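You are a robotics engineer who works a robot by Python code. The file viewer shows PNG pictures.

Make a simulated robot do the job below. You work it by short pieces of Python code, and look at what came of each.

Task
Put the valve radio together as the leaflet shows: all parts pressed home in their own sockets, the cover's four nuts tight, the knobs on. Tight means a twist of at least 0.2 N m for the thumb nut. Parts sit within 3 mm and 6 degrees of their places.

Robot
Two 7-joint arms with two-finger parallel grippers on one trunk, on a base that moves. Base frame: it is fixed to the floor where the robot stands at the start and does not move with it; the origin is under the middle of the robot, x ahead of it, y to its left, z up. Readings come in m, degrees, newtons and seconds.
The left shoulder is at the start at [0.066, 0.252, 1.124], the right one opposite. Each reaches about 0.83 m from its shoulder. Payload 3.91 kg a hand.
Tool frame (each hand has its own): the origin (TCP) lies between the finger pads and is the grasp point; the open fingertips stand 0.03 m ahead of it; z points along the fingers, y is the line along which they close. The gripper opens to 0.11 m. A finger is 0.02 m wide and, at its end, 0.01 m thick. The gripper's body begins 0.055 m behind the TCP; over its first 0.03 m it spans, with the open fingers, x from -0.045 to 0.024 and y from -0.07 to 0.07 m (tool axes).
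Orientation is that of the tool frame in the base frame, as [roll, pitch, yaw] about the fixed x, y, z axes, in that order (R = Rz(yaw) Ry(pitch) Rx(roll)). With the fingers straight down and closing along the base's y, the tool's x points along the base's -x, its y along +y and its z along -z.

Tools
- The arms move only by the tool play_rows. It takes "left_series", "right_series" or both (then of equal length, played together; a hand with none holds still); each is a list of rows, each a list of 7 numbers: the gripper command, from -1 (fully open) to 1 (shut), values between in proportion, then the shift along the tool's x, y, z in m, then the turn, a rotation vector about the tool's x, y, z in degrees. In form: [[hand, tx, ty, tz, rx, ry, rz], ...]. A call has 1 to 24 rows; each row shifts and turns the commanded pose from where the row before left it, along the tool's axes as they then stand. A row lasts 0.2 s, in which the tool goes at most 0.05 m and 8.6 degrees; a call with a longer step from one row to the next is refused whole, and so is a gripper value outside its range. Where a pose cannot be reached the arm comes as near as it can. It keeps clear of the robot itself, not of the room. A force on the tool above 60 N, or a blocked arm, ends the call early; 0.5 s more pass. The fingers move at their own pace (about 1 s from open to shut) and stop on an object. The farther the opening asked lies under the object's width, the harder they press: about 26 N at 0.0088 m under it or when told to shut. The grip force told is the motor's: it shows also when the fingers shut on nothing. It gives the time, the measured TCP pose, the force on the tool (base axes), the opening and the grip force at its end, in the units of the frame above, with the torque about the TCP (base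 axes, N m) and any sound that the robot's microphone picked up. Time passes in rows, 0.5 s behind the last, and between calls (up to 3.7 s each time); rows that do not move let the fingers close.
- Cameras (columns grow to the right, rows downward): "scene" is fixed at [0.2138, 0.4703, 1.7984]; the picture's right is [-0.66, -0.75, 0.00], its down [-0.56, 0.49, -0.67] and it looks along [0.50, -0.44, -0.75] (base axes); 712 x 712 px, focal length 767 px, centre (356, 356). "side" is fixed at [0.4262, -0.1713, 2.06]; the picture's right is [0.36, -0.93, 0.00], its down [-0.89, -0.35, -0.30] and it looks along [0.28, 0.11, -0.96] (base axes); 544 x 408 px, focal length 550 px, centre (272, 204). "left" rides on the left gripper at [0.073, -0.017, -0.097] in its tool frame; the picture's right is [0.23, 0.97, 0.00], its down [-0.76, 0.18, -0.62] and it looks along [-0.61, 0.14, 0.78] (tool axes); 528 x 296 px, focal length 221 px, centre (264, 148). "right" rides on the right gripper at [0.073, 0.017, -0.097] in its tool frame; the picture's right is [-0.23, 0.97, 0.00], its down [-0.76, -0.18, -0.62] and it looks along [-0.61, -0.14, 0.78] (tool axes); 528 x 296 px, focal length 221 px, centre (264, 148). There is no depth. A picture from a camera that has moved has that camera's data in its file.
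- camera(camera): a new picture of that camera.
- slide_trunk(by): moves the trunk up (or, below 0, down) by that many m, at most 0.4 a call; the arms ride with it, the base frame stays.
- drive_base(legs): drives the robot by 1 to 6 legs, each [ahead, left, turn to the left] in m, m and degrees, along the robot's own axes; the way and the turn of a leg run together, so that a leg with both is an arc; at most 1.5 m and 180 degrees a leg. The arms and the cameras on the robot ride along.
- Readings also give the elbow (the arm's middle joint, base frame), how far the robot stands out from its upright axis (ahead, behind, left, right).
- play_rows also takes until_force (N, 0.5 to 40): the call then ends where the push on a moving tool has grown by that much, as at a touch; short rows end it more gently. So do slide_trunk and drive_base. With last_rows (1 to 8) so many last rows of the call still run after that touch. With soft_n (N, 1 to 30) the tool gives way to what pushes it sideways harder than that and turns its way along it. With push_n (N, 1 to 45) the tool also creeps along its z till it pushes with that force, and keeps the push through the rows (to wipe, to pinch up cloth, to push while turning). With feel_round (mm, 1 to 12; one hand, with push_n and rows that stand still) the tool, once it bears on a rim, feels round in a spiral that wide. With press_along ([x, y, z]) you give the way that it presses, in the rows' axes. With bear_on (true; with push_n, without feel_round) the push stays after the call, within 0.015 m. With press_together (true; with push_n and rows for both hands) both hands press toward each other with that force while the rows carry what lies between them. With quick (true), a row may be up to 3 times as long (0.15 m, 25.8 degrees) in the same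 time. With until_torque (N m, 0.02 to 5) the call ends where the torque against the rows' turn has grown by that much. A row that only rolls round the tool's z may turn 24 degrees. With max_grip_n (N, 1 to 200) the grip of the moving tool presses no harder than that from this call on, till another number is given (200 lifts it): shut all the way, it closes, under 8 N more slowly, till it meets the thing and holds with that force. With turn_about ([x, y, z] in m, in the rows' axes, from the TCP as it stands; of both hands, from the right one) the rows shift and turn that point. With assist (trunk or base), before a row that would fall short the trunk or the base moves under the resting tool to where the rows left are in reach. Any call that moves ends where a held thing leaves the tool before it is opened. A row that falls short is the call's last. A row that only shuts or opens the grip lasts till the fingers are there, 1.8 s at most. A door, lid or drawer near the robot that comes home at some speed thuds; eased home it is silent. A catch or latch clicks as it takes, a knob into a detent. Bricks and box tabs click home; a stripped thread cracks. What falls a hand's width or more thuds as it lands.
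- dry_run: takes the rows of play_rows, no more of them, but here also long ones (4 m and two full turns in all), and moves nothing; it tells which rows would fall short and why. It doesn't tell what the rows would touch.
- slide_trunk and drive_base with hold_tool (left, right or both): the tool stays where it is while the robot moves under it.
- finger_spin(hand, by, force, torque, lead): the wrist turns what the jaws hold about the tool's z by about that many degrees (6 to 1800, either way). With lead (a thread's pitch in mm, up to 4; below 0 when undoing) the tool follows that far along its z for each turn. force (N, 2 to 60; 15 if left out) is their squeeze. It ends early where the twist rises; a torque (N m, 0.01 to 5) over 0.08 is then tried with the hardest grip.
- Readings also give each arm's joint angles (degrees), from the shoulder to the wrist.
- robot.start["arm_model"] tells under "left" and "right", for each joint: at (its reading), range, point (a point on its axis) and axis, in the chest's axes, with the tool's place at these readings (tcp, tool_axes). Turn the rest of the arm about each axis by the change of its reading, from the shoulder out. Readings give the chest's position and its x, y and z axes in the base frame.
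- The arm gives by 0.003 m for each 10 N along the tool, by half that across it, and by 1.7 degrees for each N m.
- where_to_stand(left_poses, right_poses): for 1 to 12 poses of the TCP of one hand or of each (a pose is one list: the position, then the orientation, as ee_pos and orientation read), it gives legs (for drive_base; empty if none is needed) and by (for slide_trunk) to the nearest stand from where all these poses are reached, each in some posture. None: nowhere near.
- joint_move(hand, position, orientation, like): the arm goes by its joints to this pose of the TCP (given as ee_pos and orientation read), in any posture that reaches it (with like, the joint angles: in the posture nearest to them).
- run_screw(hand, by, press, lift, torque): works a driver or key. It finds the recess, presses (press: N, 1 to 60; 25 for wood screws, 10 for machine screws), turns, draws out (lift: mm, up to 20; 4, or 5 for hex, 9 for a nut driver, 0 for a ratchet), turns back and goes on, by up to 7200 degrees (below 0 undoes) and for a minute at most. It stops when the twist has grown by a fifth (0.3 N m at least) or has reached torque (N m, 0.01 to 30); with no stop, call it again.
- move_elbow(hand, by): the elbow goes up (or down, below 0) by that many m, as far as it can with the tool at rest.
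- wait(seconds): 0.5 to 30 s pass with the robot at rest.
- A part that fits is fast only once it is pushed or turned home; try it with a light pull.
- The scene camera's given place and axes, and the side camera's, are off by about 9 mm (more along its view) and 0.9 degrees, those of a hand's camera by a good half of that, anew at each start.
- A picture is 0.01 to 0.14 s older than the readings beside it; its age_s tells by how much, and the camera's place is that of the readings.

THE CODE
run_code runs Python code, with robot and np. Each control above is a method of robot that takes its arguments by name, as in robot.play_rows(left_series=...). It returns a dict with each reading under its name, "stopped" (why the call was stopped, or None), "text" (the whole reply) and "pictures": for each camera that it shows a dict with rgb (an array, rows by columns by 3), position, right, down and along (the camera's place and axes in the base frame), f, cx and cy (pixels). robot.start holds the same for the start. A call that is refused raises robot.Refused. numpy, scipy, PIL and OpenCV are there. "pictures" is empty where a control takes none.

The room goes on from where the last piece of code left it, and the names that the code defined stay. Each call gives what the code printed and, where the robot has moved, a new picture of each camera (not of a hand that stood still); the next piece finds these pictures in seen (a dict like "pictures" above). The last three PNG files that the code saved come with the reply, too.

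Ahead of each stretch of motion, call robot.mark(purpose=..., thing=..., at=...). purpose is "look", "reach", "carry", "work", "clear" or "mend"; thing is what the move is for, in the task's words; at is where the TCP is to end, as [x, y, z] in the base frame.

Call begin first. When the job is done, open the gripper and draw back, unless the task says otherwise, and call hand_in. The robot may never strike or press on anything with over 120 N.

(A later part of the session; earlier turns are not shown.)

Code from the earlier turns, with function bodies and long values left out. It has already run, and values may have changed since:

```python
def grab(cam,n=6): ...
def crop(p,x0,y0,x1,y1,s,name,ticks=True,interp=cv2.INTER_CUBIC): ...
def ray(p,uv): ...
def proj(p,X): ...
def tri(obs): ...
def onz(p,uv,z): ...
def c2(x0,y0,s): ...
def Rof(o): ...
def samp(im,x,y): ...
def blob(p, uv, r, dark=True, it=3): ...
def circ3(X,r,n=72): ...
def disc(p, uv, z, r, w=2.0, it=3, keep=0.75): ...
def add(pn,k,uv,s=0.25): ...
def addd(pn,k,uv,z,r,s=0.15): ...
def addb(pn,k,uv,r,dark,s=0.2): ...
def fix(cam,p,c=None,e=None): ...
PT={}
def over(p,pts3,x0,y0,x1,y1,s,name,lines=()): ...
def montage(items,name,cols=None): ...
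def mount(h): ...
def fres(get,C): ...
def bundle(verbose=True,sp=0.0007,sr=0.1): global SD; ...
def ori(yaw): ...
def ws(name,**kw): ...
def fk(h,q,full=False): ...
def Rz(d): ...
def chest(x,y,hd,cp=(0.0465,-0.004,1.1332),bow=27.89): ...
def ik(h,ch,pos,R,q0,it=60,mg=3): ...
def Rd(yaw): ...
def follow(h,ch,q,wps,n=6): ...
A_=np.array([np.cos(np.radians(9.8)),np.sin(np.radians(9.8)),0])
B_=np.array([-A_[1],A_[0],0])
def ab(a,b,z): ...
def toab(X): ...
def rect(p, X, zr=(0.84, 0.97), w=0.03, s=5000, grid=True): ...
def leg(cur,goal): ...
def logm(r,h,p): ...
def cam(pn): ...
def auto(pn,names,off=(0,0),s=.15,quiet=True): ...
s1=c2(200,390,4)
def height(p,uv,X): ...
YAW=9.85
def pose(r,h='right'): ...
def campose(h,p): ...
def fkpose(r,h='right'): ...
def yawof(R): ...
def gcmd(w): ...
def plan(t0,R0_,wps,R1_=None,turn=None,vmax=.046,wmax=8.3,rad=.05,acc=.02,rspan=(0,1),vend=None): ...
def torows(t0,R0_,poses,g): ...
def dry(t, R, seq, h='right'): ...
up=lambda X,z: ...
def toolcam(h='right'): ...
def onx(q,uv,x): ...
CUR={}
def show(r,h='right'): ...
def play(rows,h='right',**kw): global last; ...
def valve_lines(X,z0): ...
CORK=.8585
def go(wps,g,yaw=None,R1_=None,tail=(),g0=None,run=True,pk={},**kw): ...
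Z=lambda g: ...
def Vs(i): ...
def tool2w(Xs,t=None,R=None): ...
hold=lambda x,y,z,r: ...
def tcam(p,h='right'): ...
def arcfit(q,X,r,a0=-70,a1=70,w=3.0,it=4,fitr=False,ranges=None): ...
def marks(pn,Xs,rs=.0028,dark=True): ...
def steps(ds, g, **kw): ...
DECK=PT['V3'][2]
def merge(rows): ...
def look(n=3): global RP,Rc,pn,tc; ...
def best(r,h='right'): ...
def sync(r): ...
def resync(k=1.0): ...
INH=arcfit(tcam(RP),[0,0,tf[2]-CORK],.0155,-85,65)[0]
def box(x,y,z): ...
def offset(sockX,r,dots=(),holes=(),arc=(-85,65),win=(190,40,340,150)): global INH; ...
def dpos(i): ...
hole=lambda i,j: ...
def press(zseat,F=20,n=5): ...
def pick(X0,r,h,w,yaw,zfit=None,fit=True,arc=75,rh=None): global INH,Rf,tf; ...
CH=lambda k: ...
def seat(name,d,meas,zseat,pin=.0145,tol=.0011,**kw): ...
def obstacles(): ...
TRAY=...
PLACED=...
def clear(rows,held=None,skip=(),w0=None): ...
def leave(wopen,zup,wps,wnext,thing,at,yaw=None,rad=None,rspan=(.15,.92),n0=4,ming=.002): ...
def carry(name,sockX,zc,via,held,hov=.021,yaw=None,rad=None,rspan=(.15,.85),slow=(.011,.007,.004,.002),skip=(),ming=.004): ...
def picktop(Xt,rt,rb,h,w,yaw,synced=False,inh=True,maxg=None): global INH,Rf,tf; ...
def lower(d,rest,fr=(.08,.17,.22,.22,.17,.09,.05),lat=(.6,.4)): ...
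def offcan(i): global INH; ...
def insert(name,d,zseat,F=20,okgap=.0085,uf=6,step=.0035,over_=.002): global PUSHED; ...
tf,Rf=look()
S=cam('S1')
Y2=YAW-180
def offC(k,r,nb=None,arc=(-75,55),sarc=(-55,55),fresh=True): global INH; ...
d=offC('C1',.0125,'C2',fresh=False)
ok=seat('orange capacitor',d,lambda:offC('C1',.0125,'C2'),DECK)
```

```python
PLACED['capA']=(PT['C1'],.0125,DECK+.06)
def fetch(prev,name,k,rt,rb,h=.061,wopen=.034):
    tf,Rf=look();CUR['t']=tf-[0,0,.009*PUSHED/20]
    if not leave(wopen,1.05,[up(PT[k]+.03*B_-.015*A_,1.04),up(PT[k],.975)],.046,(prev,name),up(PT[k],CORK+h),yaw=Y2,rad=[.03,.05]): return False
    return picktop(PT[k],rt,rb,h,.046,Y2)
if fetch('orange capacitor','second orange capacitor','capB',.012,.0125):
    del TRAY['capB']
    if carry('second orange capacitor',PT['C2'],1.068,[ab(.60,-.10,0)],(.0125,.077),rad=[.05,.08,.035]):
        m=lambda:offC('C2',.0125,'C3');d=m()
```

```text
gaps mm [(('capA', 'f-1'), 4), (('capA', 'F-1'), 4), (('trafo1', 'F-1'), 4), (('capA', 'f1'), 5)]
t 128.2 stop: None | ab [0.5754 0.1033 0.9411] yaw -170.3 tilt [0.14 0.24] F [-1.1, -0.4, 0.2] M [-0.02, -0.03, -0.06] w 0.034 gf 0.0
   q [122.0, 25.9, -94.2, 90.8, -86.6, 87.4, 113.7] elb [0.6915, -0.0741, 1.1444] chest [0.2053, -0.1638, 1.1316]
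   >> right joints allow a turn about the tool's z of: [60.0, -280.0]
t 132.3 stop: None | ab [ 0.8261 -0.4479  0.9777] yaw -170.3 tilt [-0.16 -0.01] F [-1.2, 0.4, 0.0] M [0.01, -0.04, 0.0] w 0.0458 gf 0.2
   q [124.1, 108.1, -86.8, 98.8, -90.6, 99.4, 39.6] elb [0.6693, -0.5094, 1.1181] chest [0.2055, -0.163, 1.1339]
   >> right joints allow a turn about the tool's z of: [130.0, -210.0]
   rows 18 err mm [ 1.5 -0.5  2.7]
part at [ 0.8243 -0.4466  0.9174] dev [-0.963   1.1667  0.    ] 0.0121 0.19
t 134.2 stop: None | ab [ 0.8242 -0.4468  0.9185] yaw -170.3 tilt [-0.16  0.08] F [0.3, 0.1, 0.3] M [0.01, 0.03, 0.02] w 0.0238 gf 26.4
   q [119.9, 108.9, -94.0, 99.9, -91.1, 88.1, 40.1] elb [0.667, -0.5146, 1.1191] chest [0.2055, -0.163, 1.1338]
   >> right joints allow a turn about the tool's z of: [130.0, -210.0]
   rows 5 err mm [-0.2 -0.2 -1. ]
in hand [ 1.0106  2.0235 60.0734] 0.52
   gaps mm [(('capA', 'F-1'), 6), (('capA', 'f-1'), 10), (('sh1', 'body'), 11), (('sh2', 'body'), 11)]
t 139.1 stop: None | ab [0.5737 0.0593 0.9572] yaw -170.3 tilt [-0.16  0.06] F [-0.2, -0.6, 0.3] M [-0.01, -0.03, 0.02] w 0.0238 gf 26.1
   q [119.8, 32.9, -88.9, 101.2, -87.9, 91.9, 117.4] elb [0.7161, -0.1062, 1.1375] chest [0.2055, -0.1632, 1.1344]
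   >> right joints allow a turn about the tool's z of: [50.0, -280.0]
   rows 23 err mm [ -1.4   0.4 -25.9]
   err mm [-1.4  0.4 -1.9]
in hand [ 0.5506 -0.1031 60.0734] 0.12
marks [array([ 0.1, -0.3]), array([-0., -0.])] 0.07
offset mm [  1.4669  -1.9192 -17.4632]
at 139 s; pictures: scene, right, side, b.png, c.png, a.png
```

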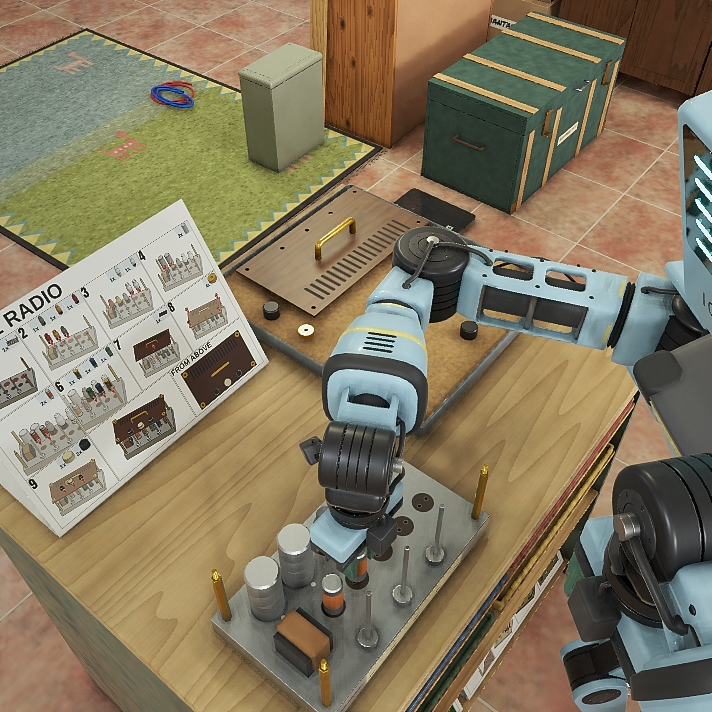

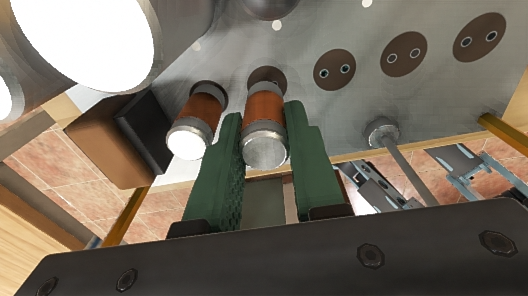

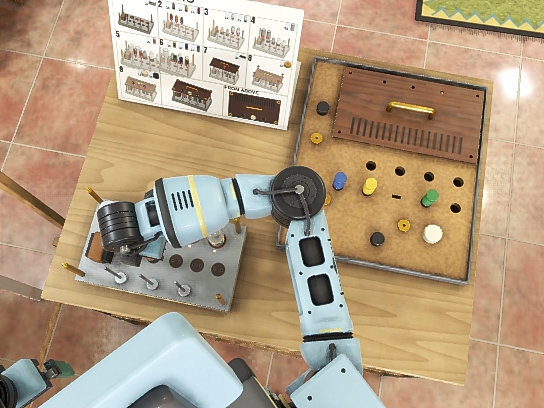

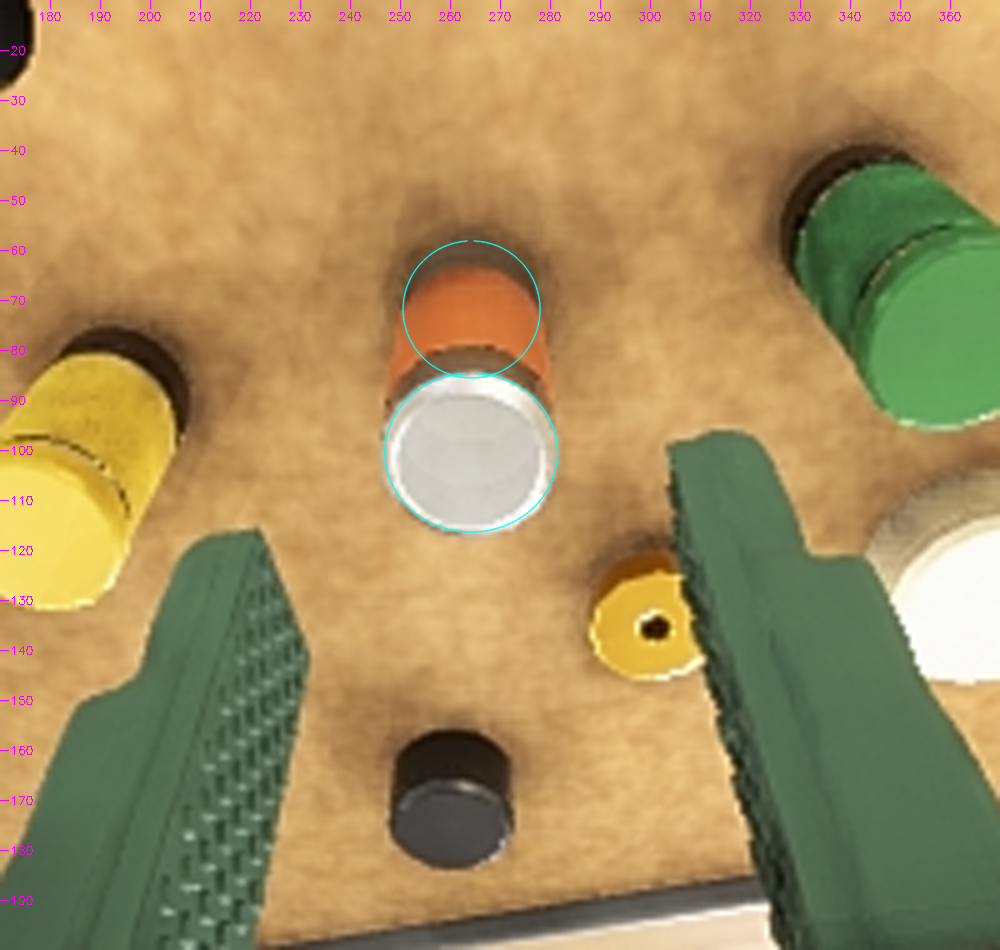

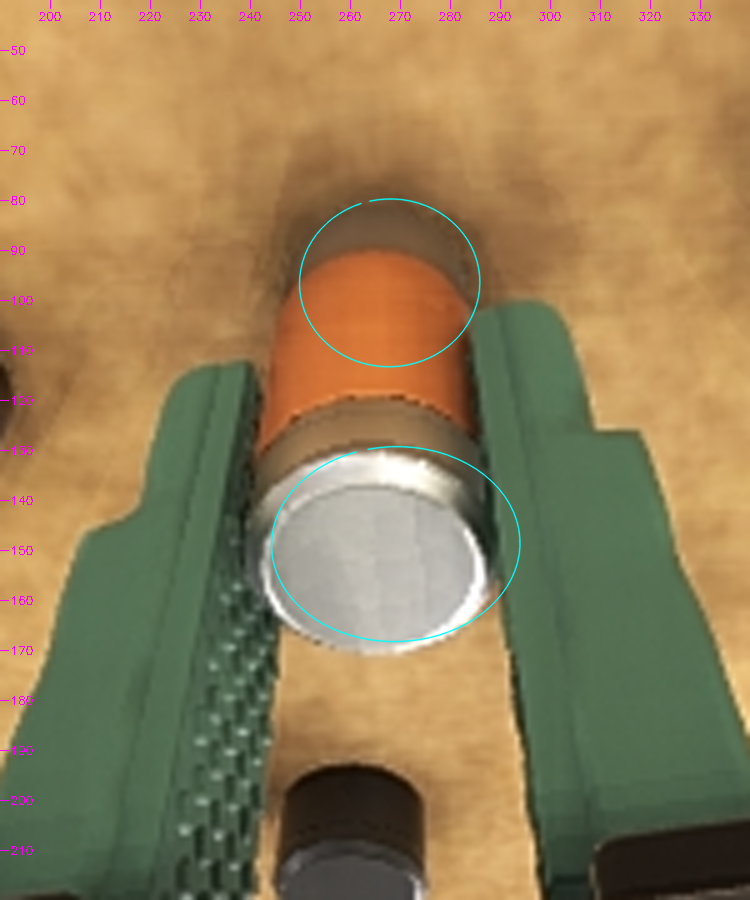

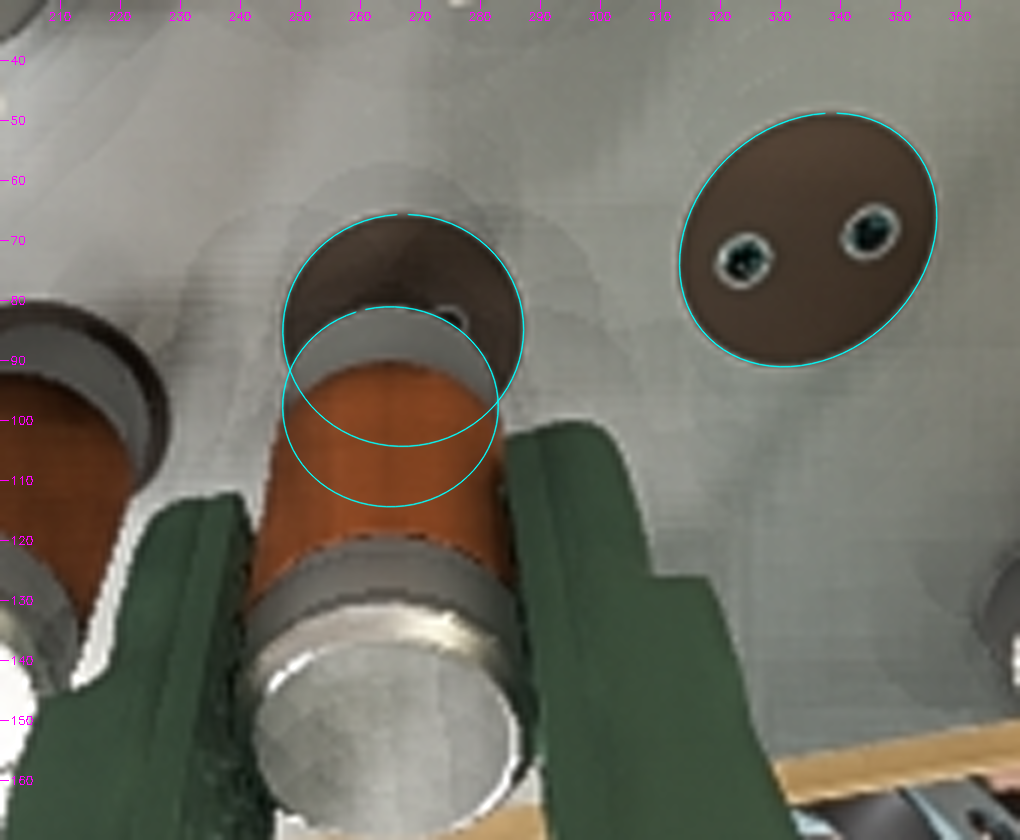

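```python
ok=seat('second orange capacitor',d,m,DECK);print(ok)
```

```text
t 139.8 stop: None | ab [0.5745 0.0579 0.9571] yaw -170.3 tilt [-0.16  0.06] F [0.4, 0.5, 0.7] M [0.0, 0.01, 0.01] w 0.0238 gf 26.2
   q [119.8, 33.3, -88.9, 101.4, -87.9, 91.9, 117.3] elb [0.717, -0.1102, 1.1365] chest [0.2055, -0.1631, 1.1344]
   >> right joints allow a turn about the tool's z of: [50.0, -280.0]
in hand [ 0.5503 -0.1341 60.0734] 0.08
marks [array([-0.9,  0.4]), array([-1.1,  0.4])] 0.07
offset mm [ -0.1606  -0.4832 -18.3926]
t 141.5 stop: stopped in row 6 (right hand): the force on the tool changed by as much as was asked; the commanded pose now lies on the row's line, as far along as the tool got | ab [0.574  0.0566 0.9441] yaw -170.3 tilt [-0.09 -0.  ] F [-0.6, 1.6, -1.4] M [0.03, 0.03, 0.0] w 0.0238 gf 26.1
   q [118.5, 33.4, -89.4, 101.7, -89.2, 90.9, 117.3] elb [0.7174, -0.1073, 1.1304] chest [0.2054, -0.1631, 1.1344]
   >> right joints allow a turn about the tool's z of: [50.0, -280.0]
   >> stopped in row 6 (right hand): the force on the tool changed by as much as was asked; the commanded pose now lies on the row's line, as far along as the tool got
gap mm 6.0
t 142.7 stop: None | ab [0.5747 0.0568 0.9396] yaw -170.3 tilt [0.23 0.22] F [-0.7, -0.3, 20.9] M [-0.12, -0.04, 0.0] w 0.0238 gf 26.3
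   q [117.9, 33.5, -89.6, 101.8, -90.1, 90.3, 117.3] elb [0.7184, -0.111, 1.1256] chest [0.2031, -0.1642, 1.1353]
   >> right joints allow a turn about the tool's z of: [50.0, -280.0]
   >> heard: snap
gap mm 1.5
True
at 143 s; pictures: scene, right, side, a.png
```

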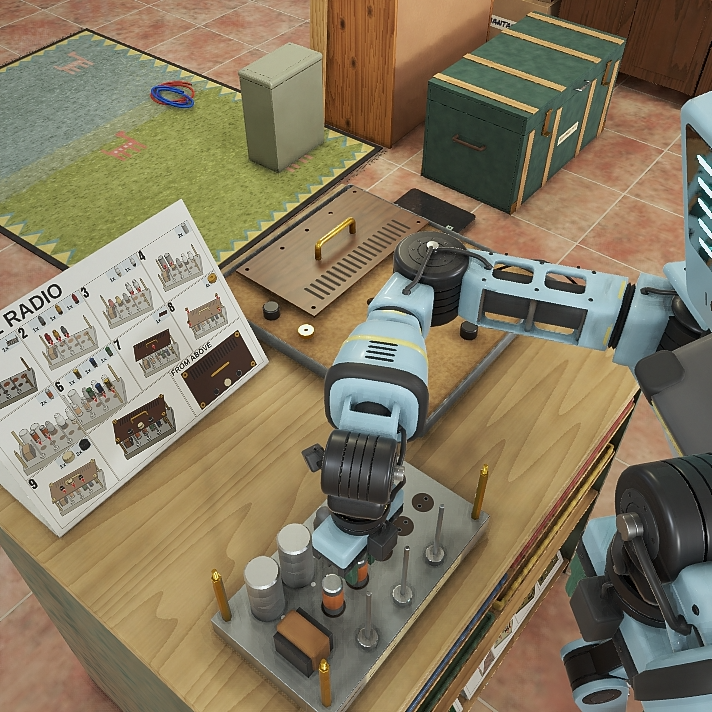

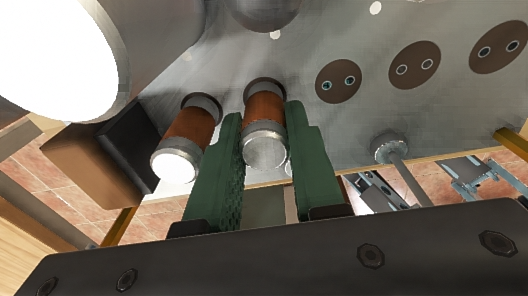

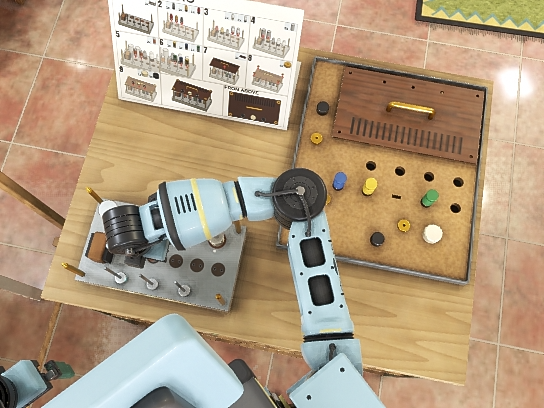

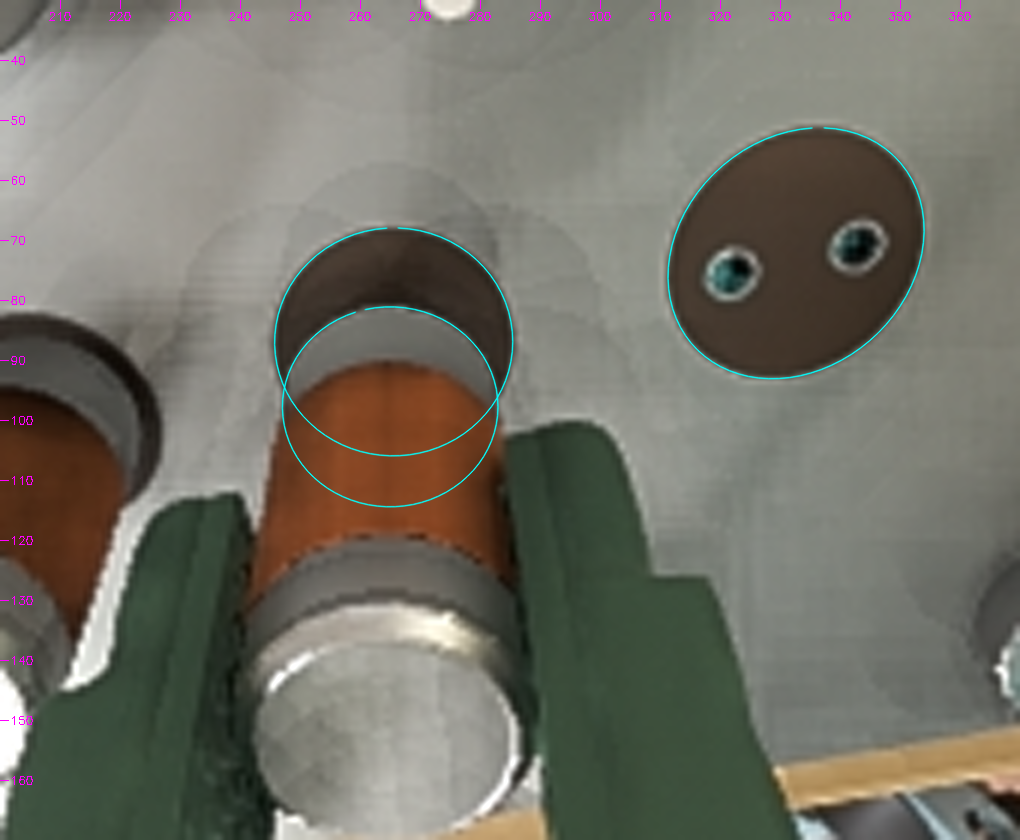

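```python
PLACED['capB']=(PT['C2'],.0125,DECK+.06)
if fetch('second orange capacitor','green coil','green',.013,.0125,h=.059,wopen=.033):
    print(arcfit(tcam(RP),INH,.0125,-75,55,fitr=True))
```

```text
gaps mm [(('capB', 'f-1'), 4), (('capB', 'F-1'), 4), (('capA', 'F-1'), 4), (('capB', 'f1'), 4)]
t 144.2 stop: None | ab [0.5755 0.0569 0.9392] yaw -170.3 tilt [0.1  0.18] F [0.2, -0.7, 0.3] M [-0.01, -0.04, -0.02] w 0.0329 gf 0.1
   q [117.9, 33.5, -89.5, 101.9, -90.0, 90.5, 117.5] elb [0.7184, -0.111, 1.1256] chest [0.2054, -0.163, 1.1345]
   >> right joints allow a turn about the tool's z of: [50.0, -280.0]
t 148.3 stop: None | ab [ 0.8268 -0.5174  0.9743] yaw -170.2 tilt [-0.1 -0.1] F [0.1, -0.6, -0.1] M [0.0, 0.0, 0.0] w 0.0454 gf 0.0
   q [105.6, 114.7, -77.4, 93.4, -84.9, 91.3, 28.3] elb [0.645, -0.5375, 1.1561] chest [0.2054, -0.1631, 1.1345]
   >> right joints allow a turn about the tool's z of: [140.0, -200.0]
   rows 19 err mm [ 2.  -2.2 -0.7]
part at [ 0.8246 -0.5147  0.9128] dev [-0.537   0.9053  0.    ] 0.0131 0.16
t 150.2 stop: None | ab [ 0.8248 -0.5123  0.9177] yaw -170.2 tilt [-0.1   0.02] F [0.9, 0.0, 0.0] M [-0.02, -0.01, 0.01] w 0.0256 gf 25.7
   q [103.6, 114.2, -85.8, 94.7, -85.0, 80.8, 29.3] elb [0.6465, -0.5335, 1.1551] chest [0.2054, -0.1631, 1.1345]
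   >> right joints allow a turn about the tool's z of: [140.0, -200.0]
   rows 5 err mm [0.2 2.4 0.2]
in hand [ 0.0722  0.8293 58.8771] 0.11
(array([-0.0004,  0.0009,  0.0589]), np.float64(0.012885520960870422), np.float64(0.1087596031633957))
at 150 s; pictures: scene, right, side, b.png, c.png
```

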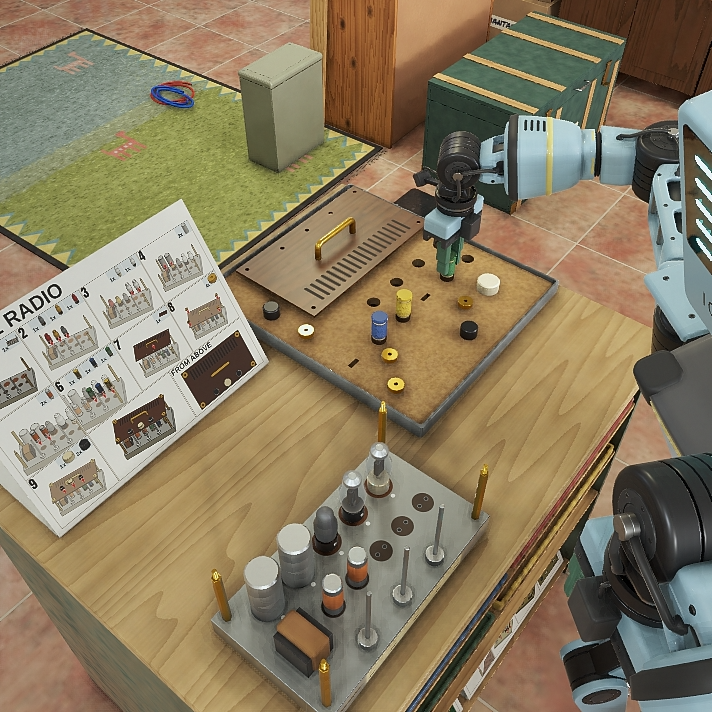

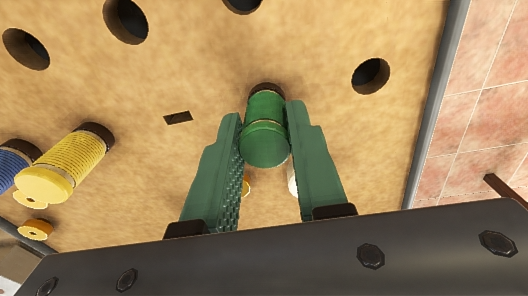

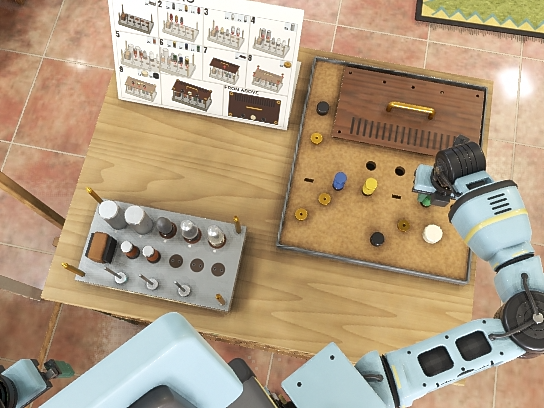

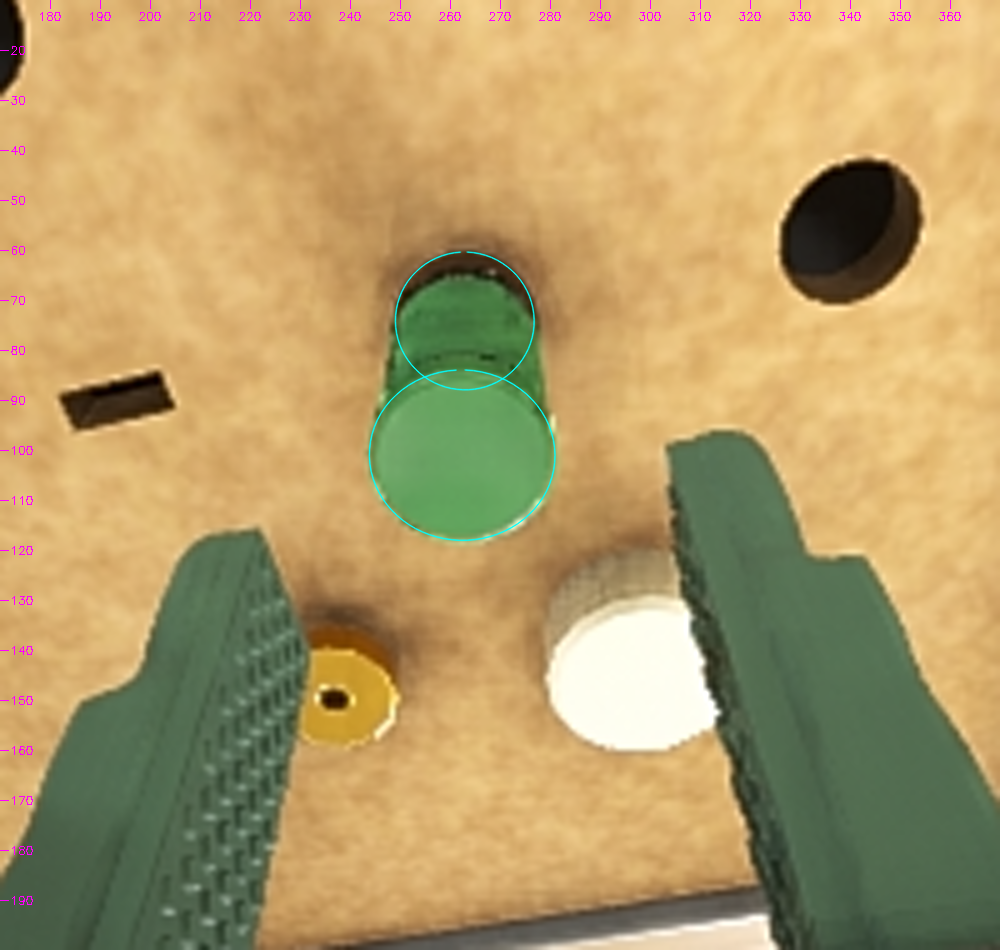

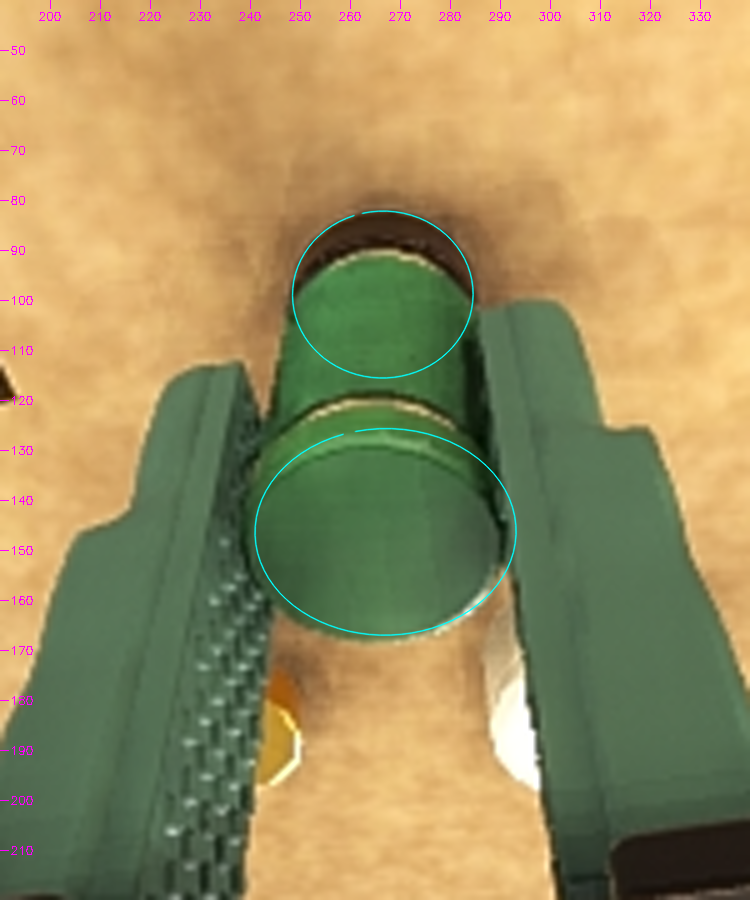

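```python
del TRAY['green']
def lean(r=.0131,H=.054):
    q=tcam(RP);Xt=INH-[0,0,H];c,rr,e=disc(q,proj(q,Xt),Xt[2],r,w=3);Y=onz(q,c,Xt[2]);print('top',Y*1e3,round(rr,4),round(e,2),'lean deg',np.degrees((INH-Y)[:2]/H));return (INH-Y)/H
INH[1]=0.0003
if carry('green coil',PT['C3'],1.066,[ab(.60,-.11,0)],(.0131,.074),rad=[.05,.08,.035]):
    m=lambda:offC('C3',.0129,'C4');d=m();lean();crop(RP,220,50,310,180,8,'b.png')
```

```text
gaps mm [(('capB', 'F-1'), 10), (('sh2', 'body'), 12), (('sh3', 'body'), 12), (('capB', 'f-1'), 15)]
t 155.3 stop: None | ab [0.5761 0.0083 0.9575] yaw -170.2 tilt [-0.08 -0.02] F [0.3, 0.6, -0.3] M [0.01, -0.07, -0.01] w 0.0256 gf 26.0
   q [117.4, 41.0, -85.8, 111.6, -88.7, 93.8, 119.7] elb [0.738, -0.1489, 1.1277] chest [0.2055, -0.1645, 1.136]
   >> right joints allow a turn about the tool's z of: [50.0, -290.0]
   rows 23 err mm [  0.    1.1 -24.4]
   err mm [ 0.   1.1 -0.4]
in hand [-0.1135  0.8481 58.8771] 0.27
marks [array([-1.3,  0.5]), array([-1.4,  0.6])] 0.07
offset mm [  0.263   -0.8876 -19.688 ]
top [-0.8973 -0.7336  4.8771] 0.0132 0.31 lean deg [0.8317 1.6783]
at 155 s; pictures: scene, right, side, a.png, b.png
```

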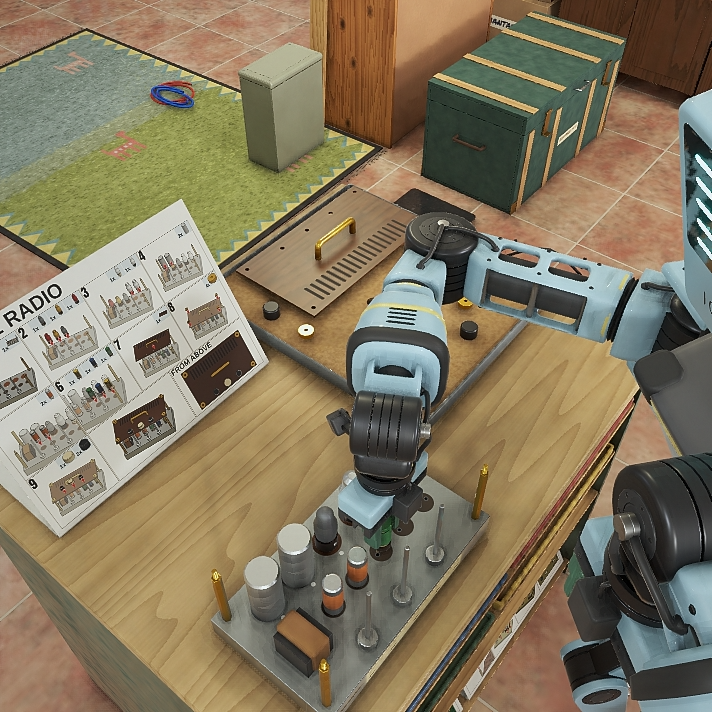

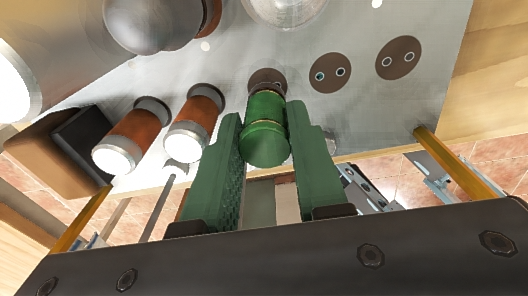

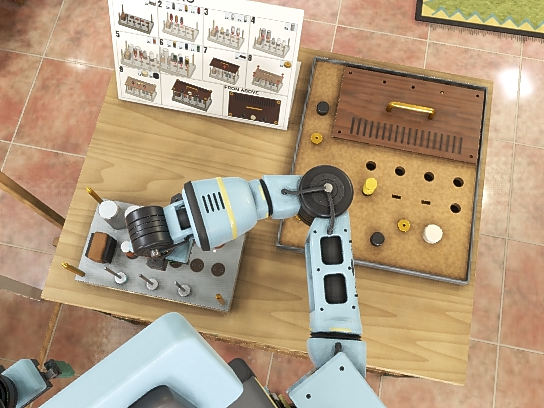

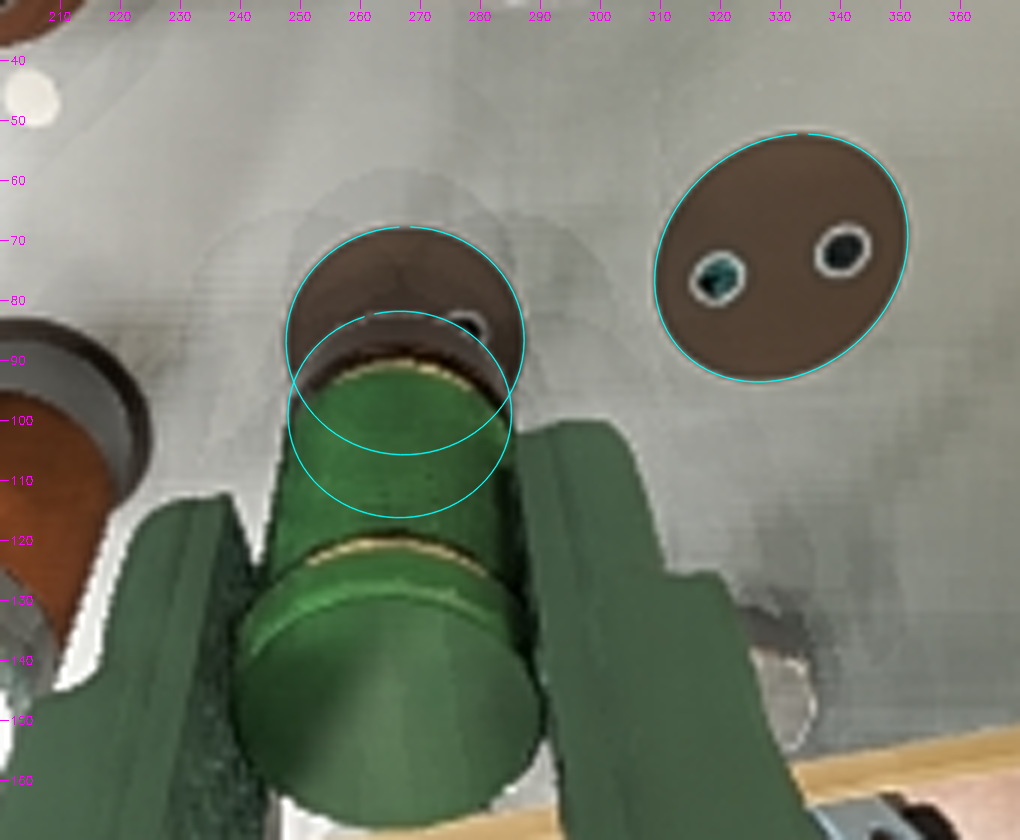

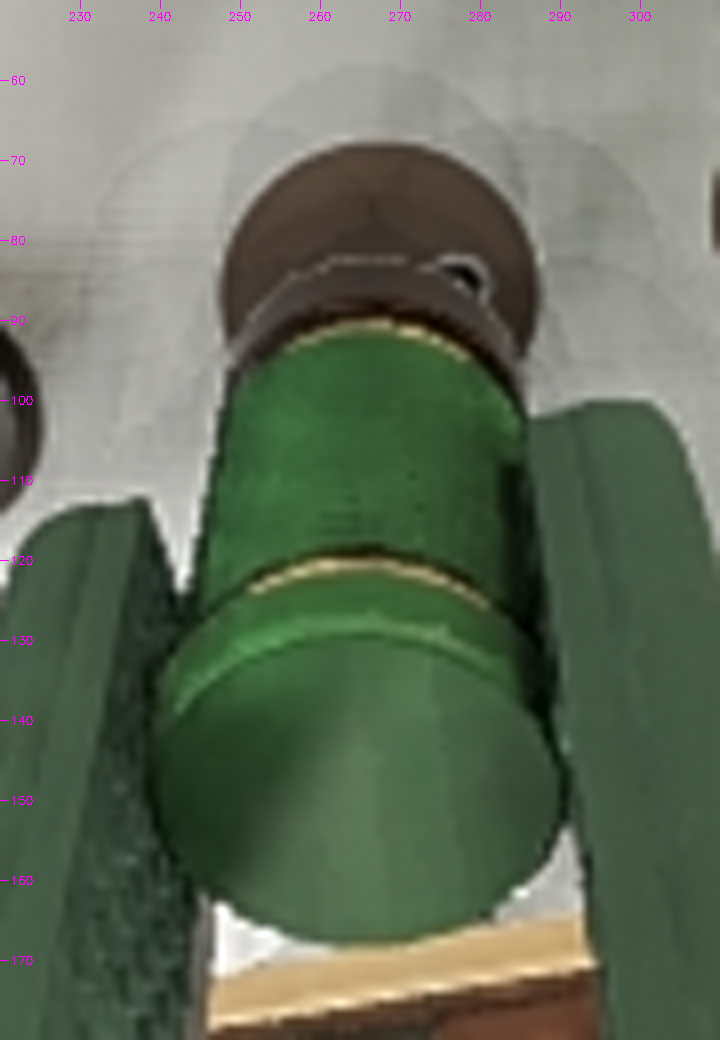

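```python
ok=seat('green coil',d+ab(0,.0003,0),m,DECK);print(ok)
tf,Rf=look();crop(RP,180,50,340,180,7,'b.png')
```

```text
t 157.2 stop: None | ab [0.5748 0.0067 0.9375] yaw -170.3 tilt [ 0.12 -0.03] F [0.5, -1.6, 2.3] M [0.08, 0.05, -0.04] w 0.0255 gf 26.2
   q [115.3, 41.3, -86.8, 112.1, -91.1, 92.0, 119.7] elb [0.7384, -0.1519, 1.1147] chest [0.2054, -0.165, 1.1361]
   >> right joints allow a turn about the tool's z of: [50.0, -290.0]
   >> heard: snap
gap mm 0.6
True
at 157 s; pictures: scene, right, side, b.png
```

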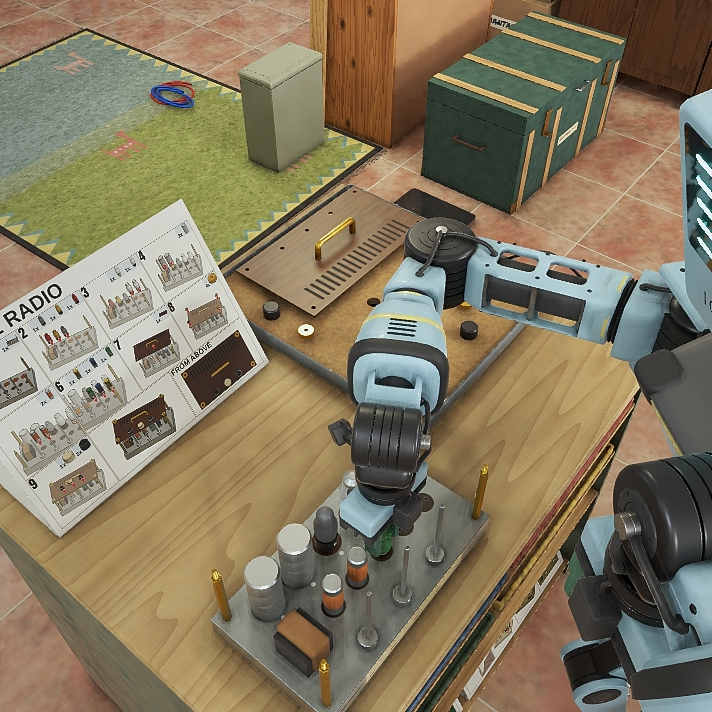

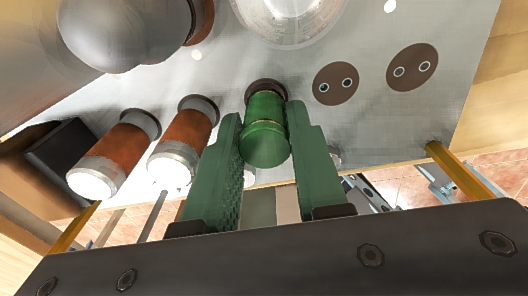

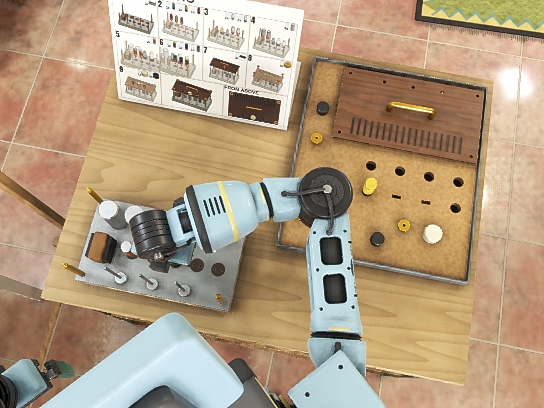

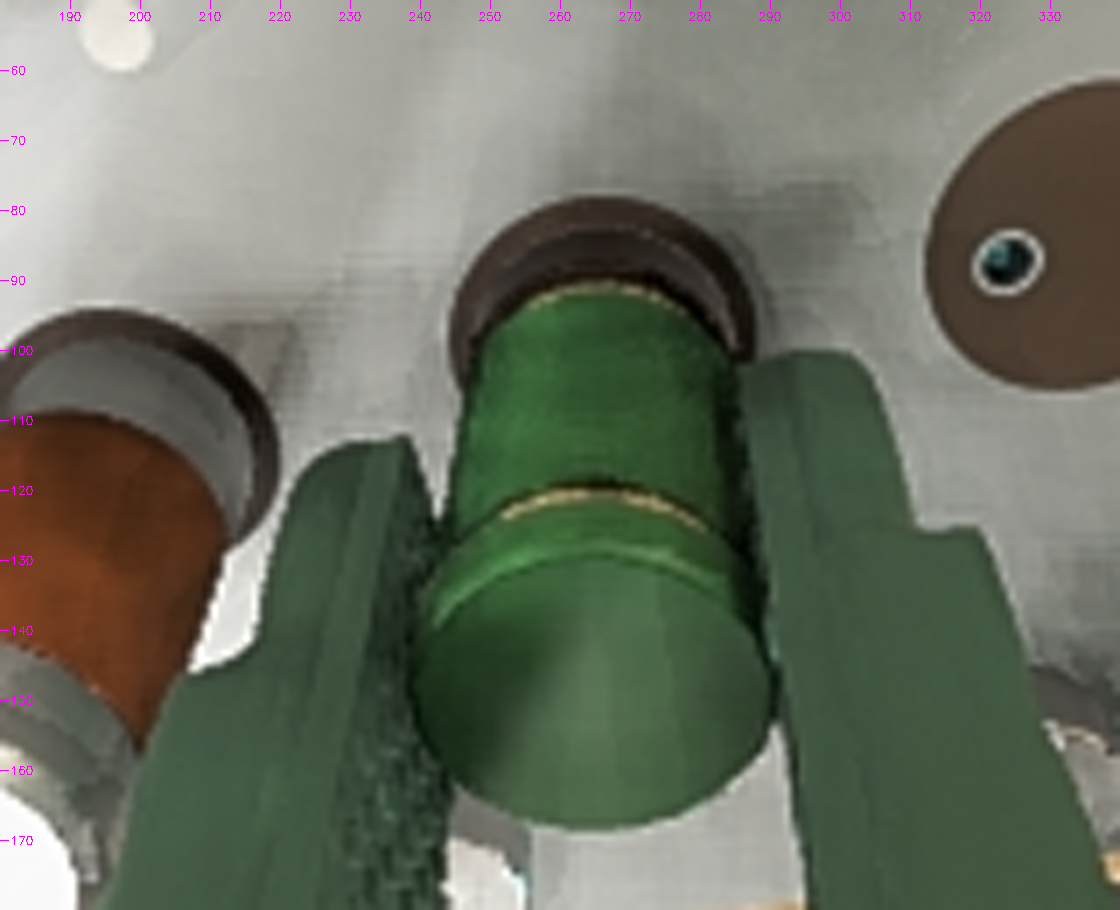

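```python
PLACED['green']=(PT['C3'],.0135,DECK+.056)
if fetch('green coil','blue coil','blue',.013,.0129,h=.059,wopen=.035):
    del TRAY['blue'];lean()
    if abs(INH[1])>.0012 or abs(INH[0])>.003: INH[:2]=0
    if carry('blue coil',PT['C4'],1.066,[ab(.60,-.13,0)],(.0131,.074),rad=[.05,.07,.035]):
        m=lambda:offC('C4',.0129,'C5');d=m();ln=lean()
```

```text
gaps mm [(('green', 'f1'), 3), (('green', 'f-1'), 5), (('green', 'F1'), 5), (('capB', 'F-1'), 5)]
t 157.7 stop: None | ab [0.5754 0.0072 0.9365] yaw -170.3 tilt [ 0.18 -0.  ] F [-0.1, 0.2, -0.4] M [-0.02, 0.01, 0.0] w 0.0345 gf 0.0
   q [115.2, 41.4, -86.9, 112.3, -91.3, 91.9, 119.8] elb [0.7398, -0.1504, 1.1152] chest [0.2055, -0.1644, 1.136]
   >> right joints allow a turn about the tool's z of: [50.0, -290.0]
t 160.9 stop: None | ab [ 0.8261 -0.3115  0.9733] yaw -170.3 tilt [0.11 0.13] F [0.4, 0.6, 0.4] M [0.01, -0.01, 0.01] w 0.0456 gf 0.0
   q [110.2, 92.4, -76.6, 101.3, -88.6, 95.6, 58.0] elb [0.7203, -0.4399, 1.131] chest [0.2049, -0.1638, 1.1364]
   >> right joints allow a turn about the tool's z of: [110.0, -230.0]
   rows 14 err mm [ 1.1 -0.2 -1.7]
part at [ 0.8242 -0.3103  0.9129] dev [-1.2236  1.5861  0.    ] 0.0133 0.21
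t 162.7 stop: None | ab [ 0.8235 -0.3092  0.9164] yaw -170.1 tilt [0.16 0.22] F [0.1, 0.3, 0.7] M [0.02, -0.01, 0.01] w 0.0257 gf 26.2
   q [104.2, 92.5, -80.6, 102.0, -90.3, 85.8, 58.4] elb [0.7228, -0.4401, 1.1283] chest [0.2048, -0.1637, 1.1363]
   >> right joints allow a turn about the tool's z of: [110.0, -230.0]
   rows 5 err mm [-0.8  1.1 -1.1]
in hand [-0.3382  0.4919 57.7311] 0.11
top [-0.8281 -0.2198  3.7311] 0.0128 0.32 lean deg [0.5198 0.7552]
   gaps mm [(('green', 'F-1'), 6), (('green', 'f-1'), 10), (('sh3', 'body'), 13), (('sh2', 'body'), 16)]
t 166.9 stop: None | ab [ 0.5761 -0.0405  0.9563] yaw -170.1 tilt [-0.14 -0.05] F [-1.0, -0.4, 0.5] M [0.02, -0.01, 0.05] w 0.0257 gf 25.5
   q [115.3, 48.9, -84.7, 120.9, -89.1, 93.9, 120.9] elb [0.7517, -0.1922, 1.1276] chest [0.2048, -0.1647, 1.1406]
   >> right joints allow a turn about the tool's z of: [50.0, -290.0]
   rows 19 err mm [ -0.4  -0.9 -24.5]
   err mm [-0.4 -0.9 -0.5]
in hand [ 0.1256  0.5548 57.7311] 0.25
marks [array([-1.7,  0.5]), array([-1.9,  0.4])] 0.08
offset mm [ -0.354    0.7852 -19.8989]
top [-0.6393 -0.2739  3.7311] 0.0129 0.35 lean deg [0.8115 0.8793]
at 167 s; pictures: scene, right, side, b.png, c.png, a.png
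```

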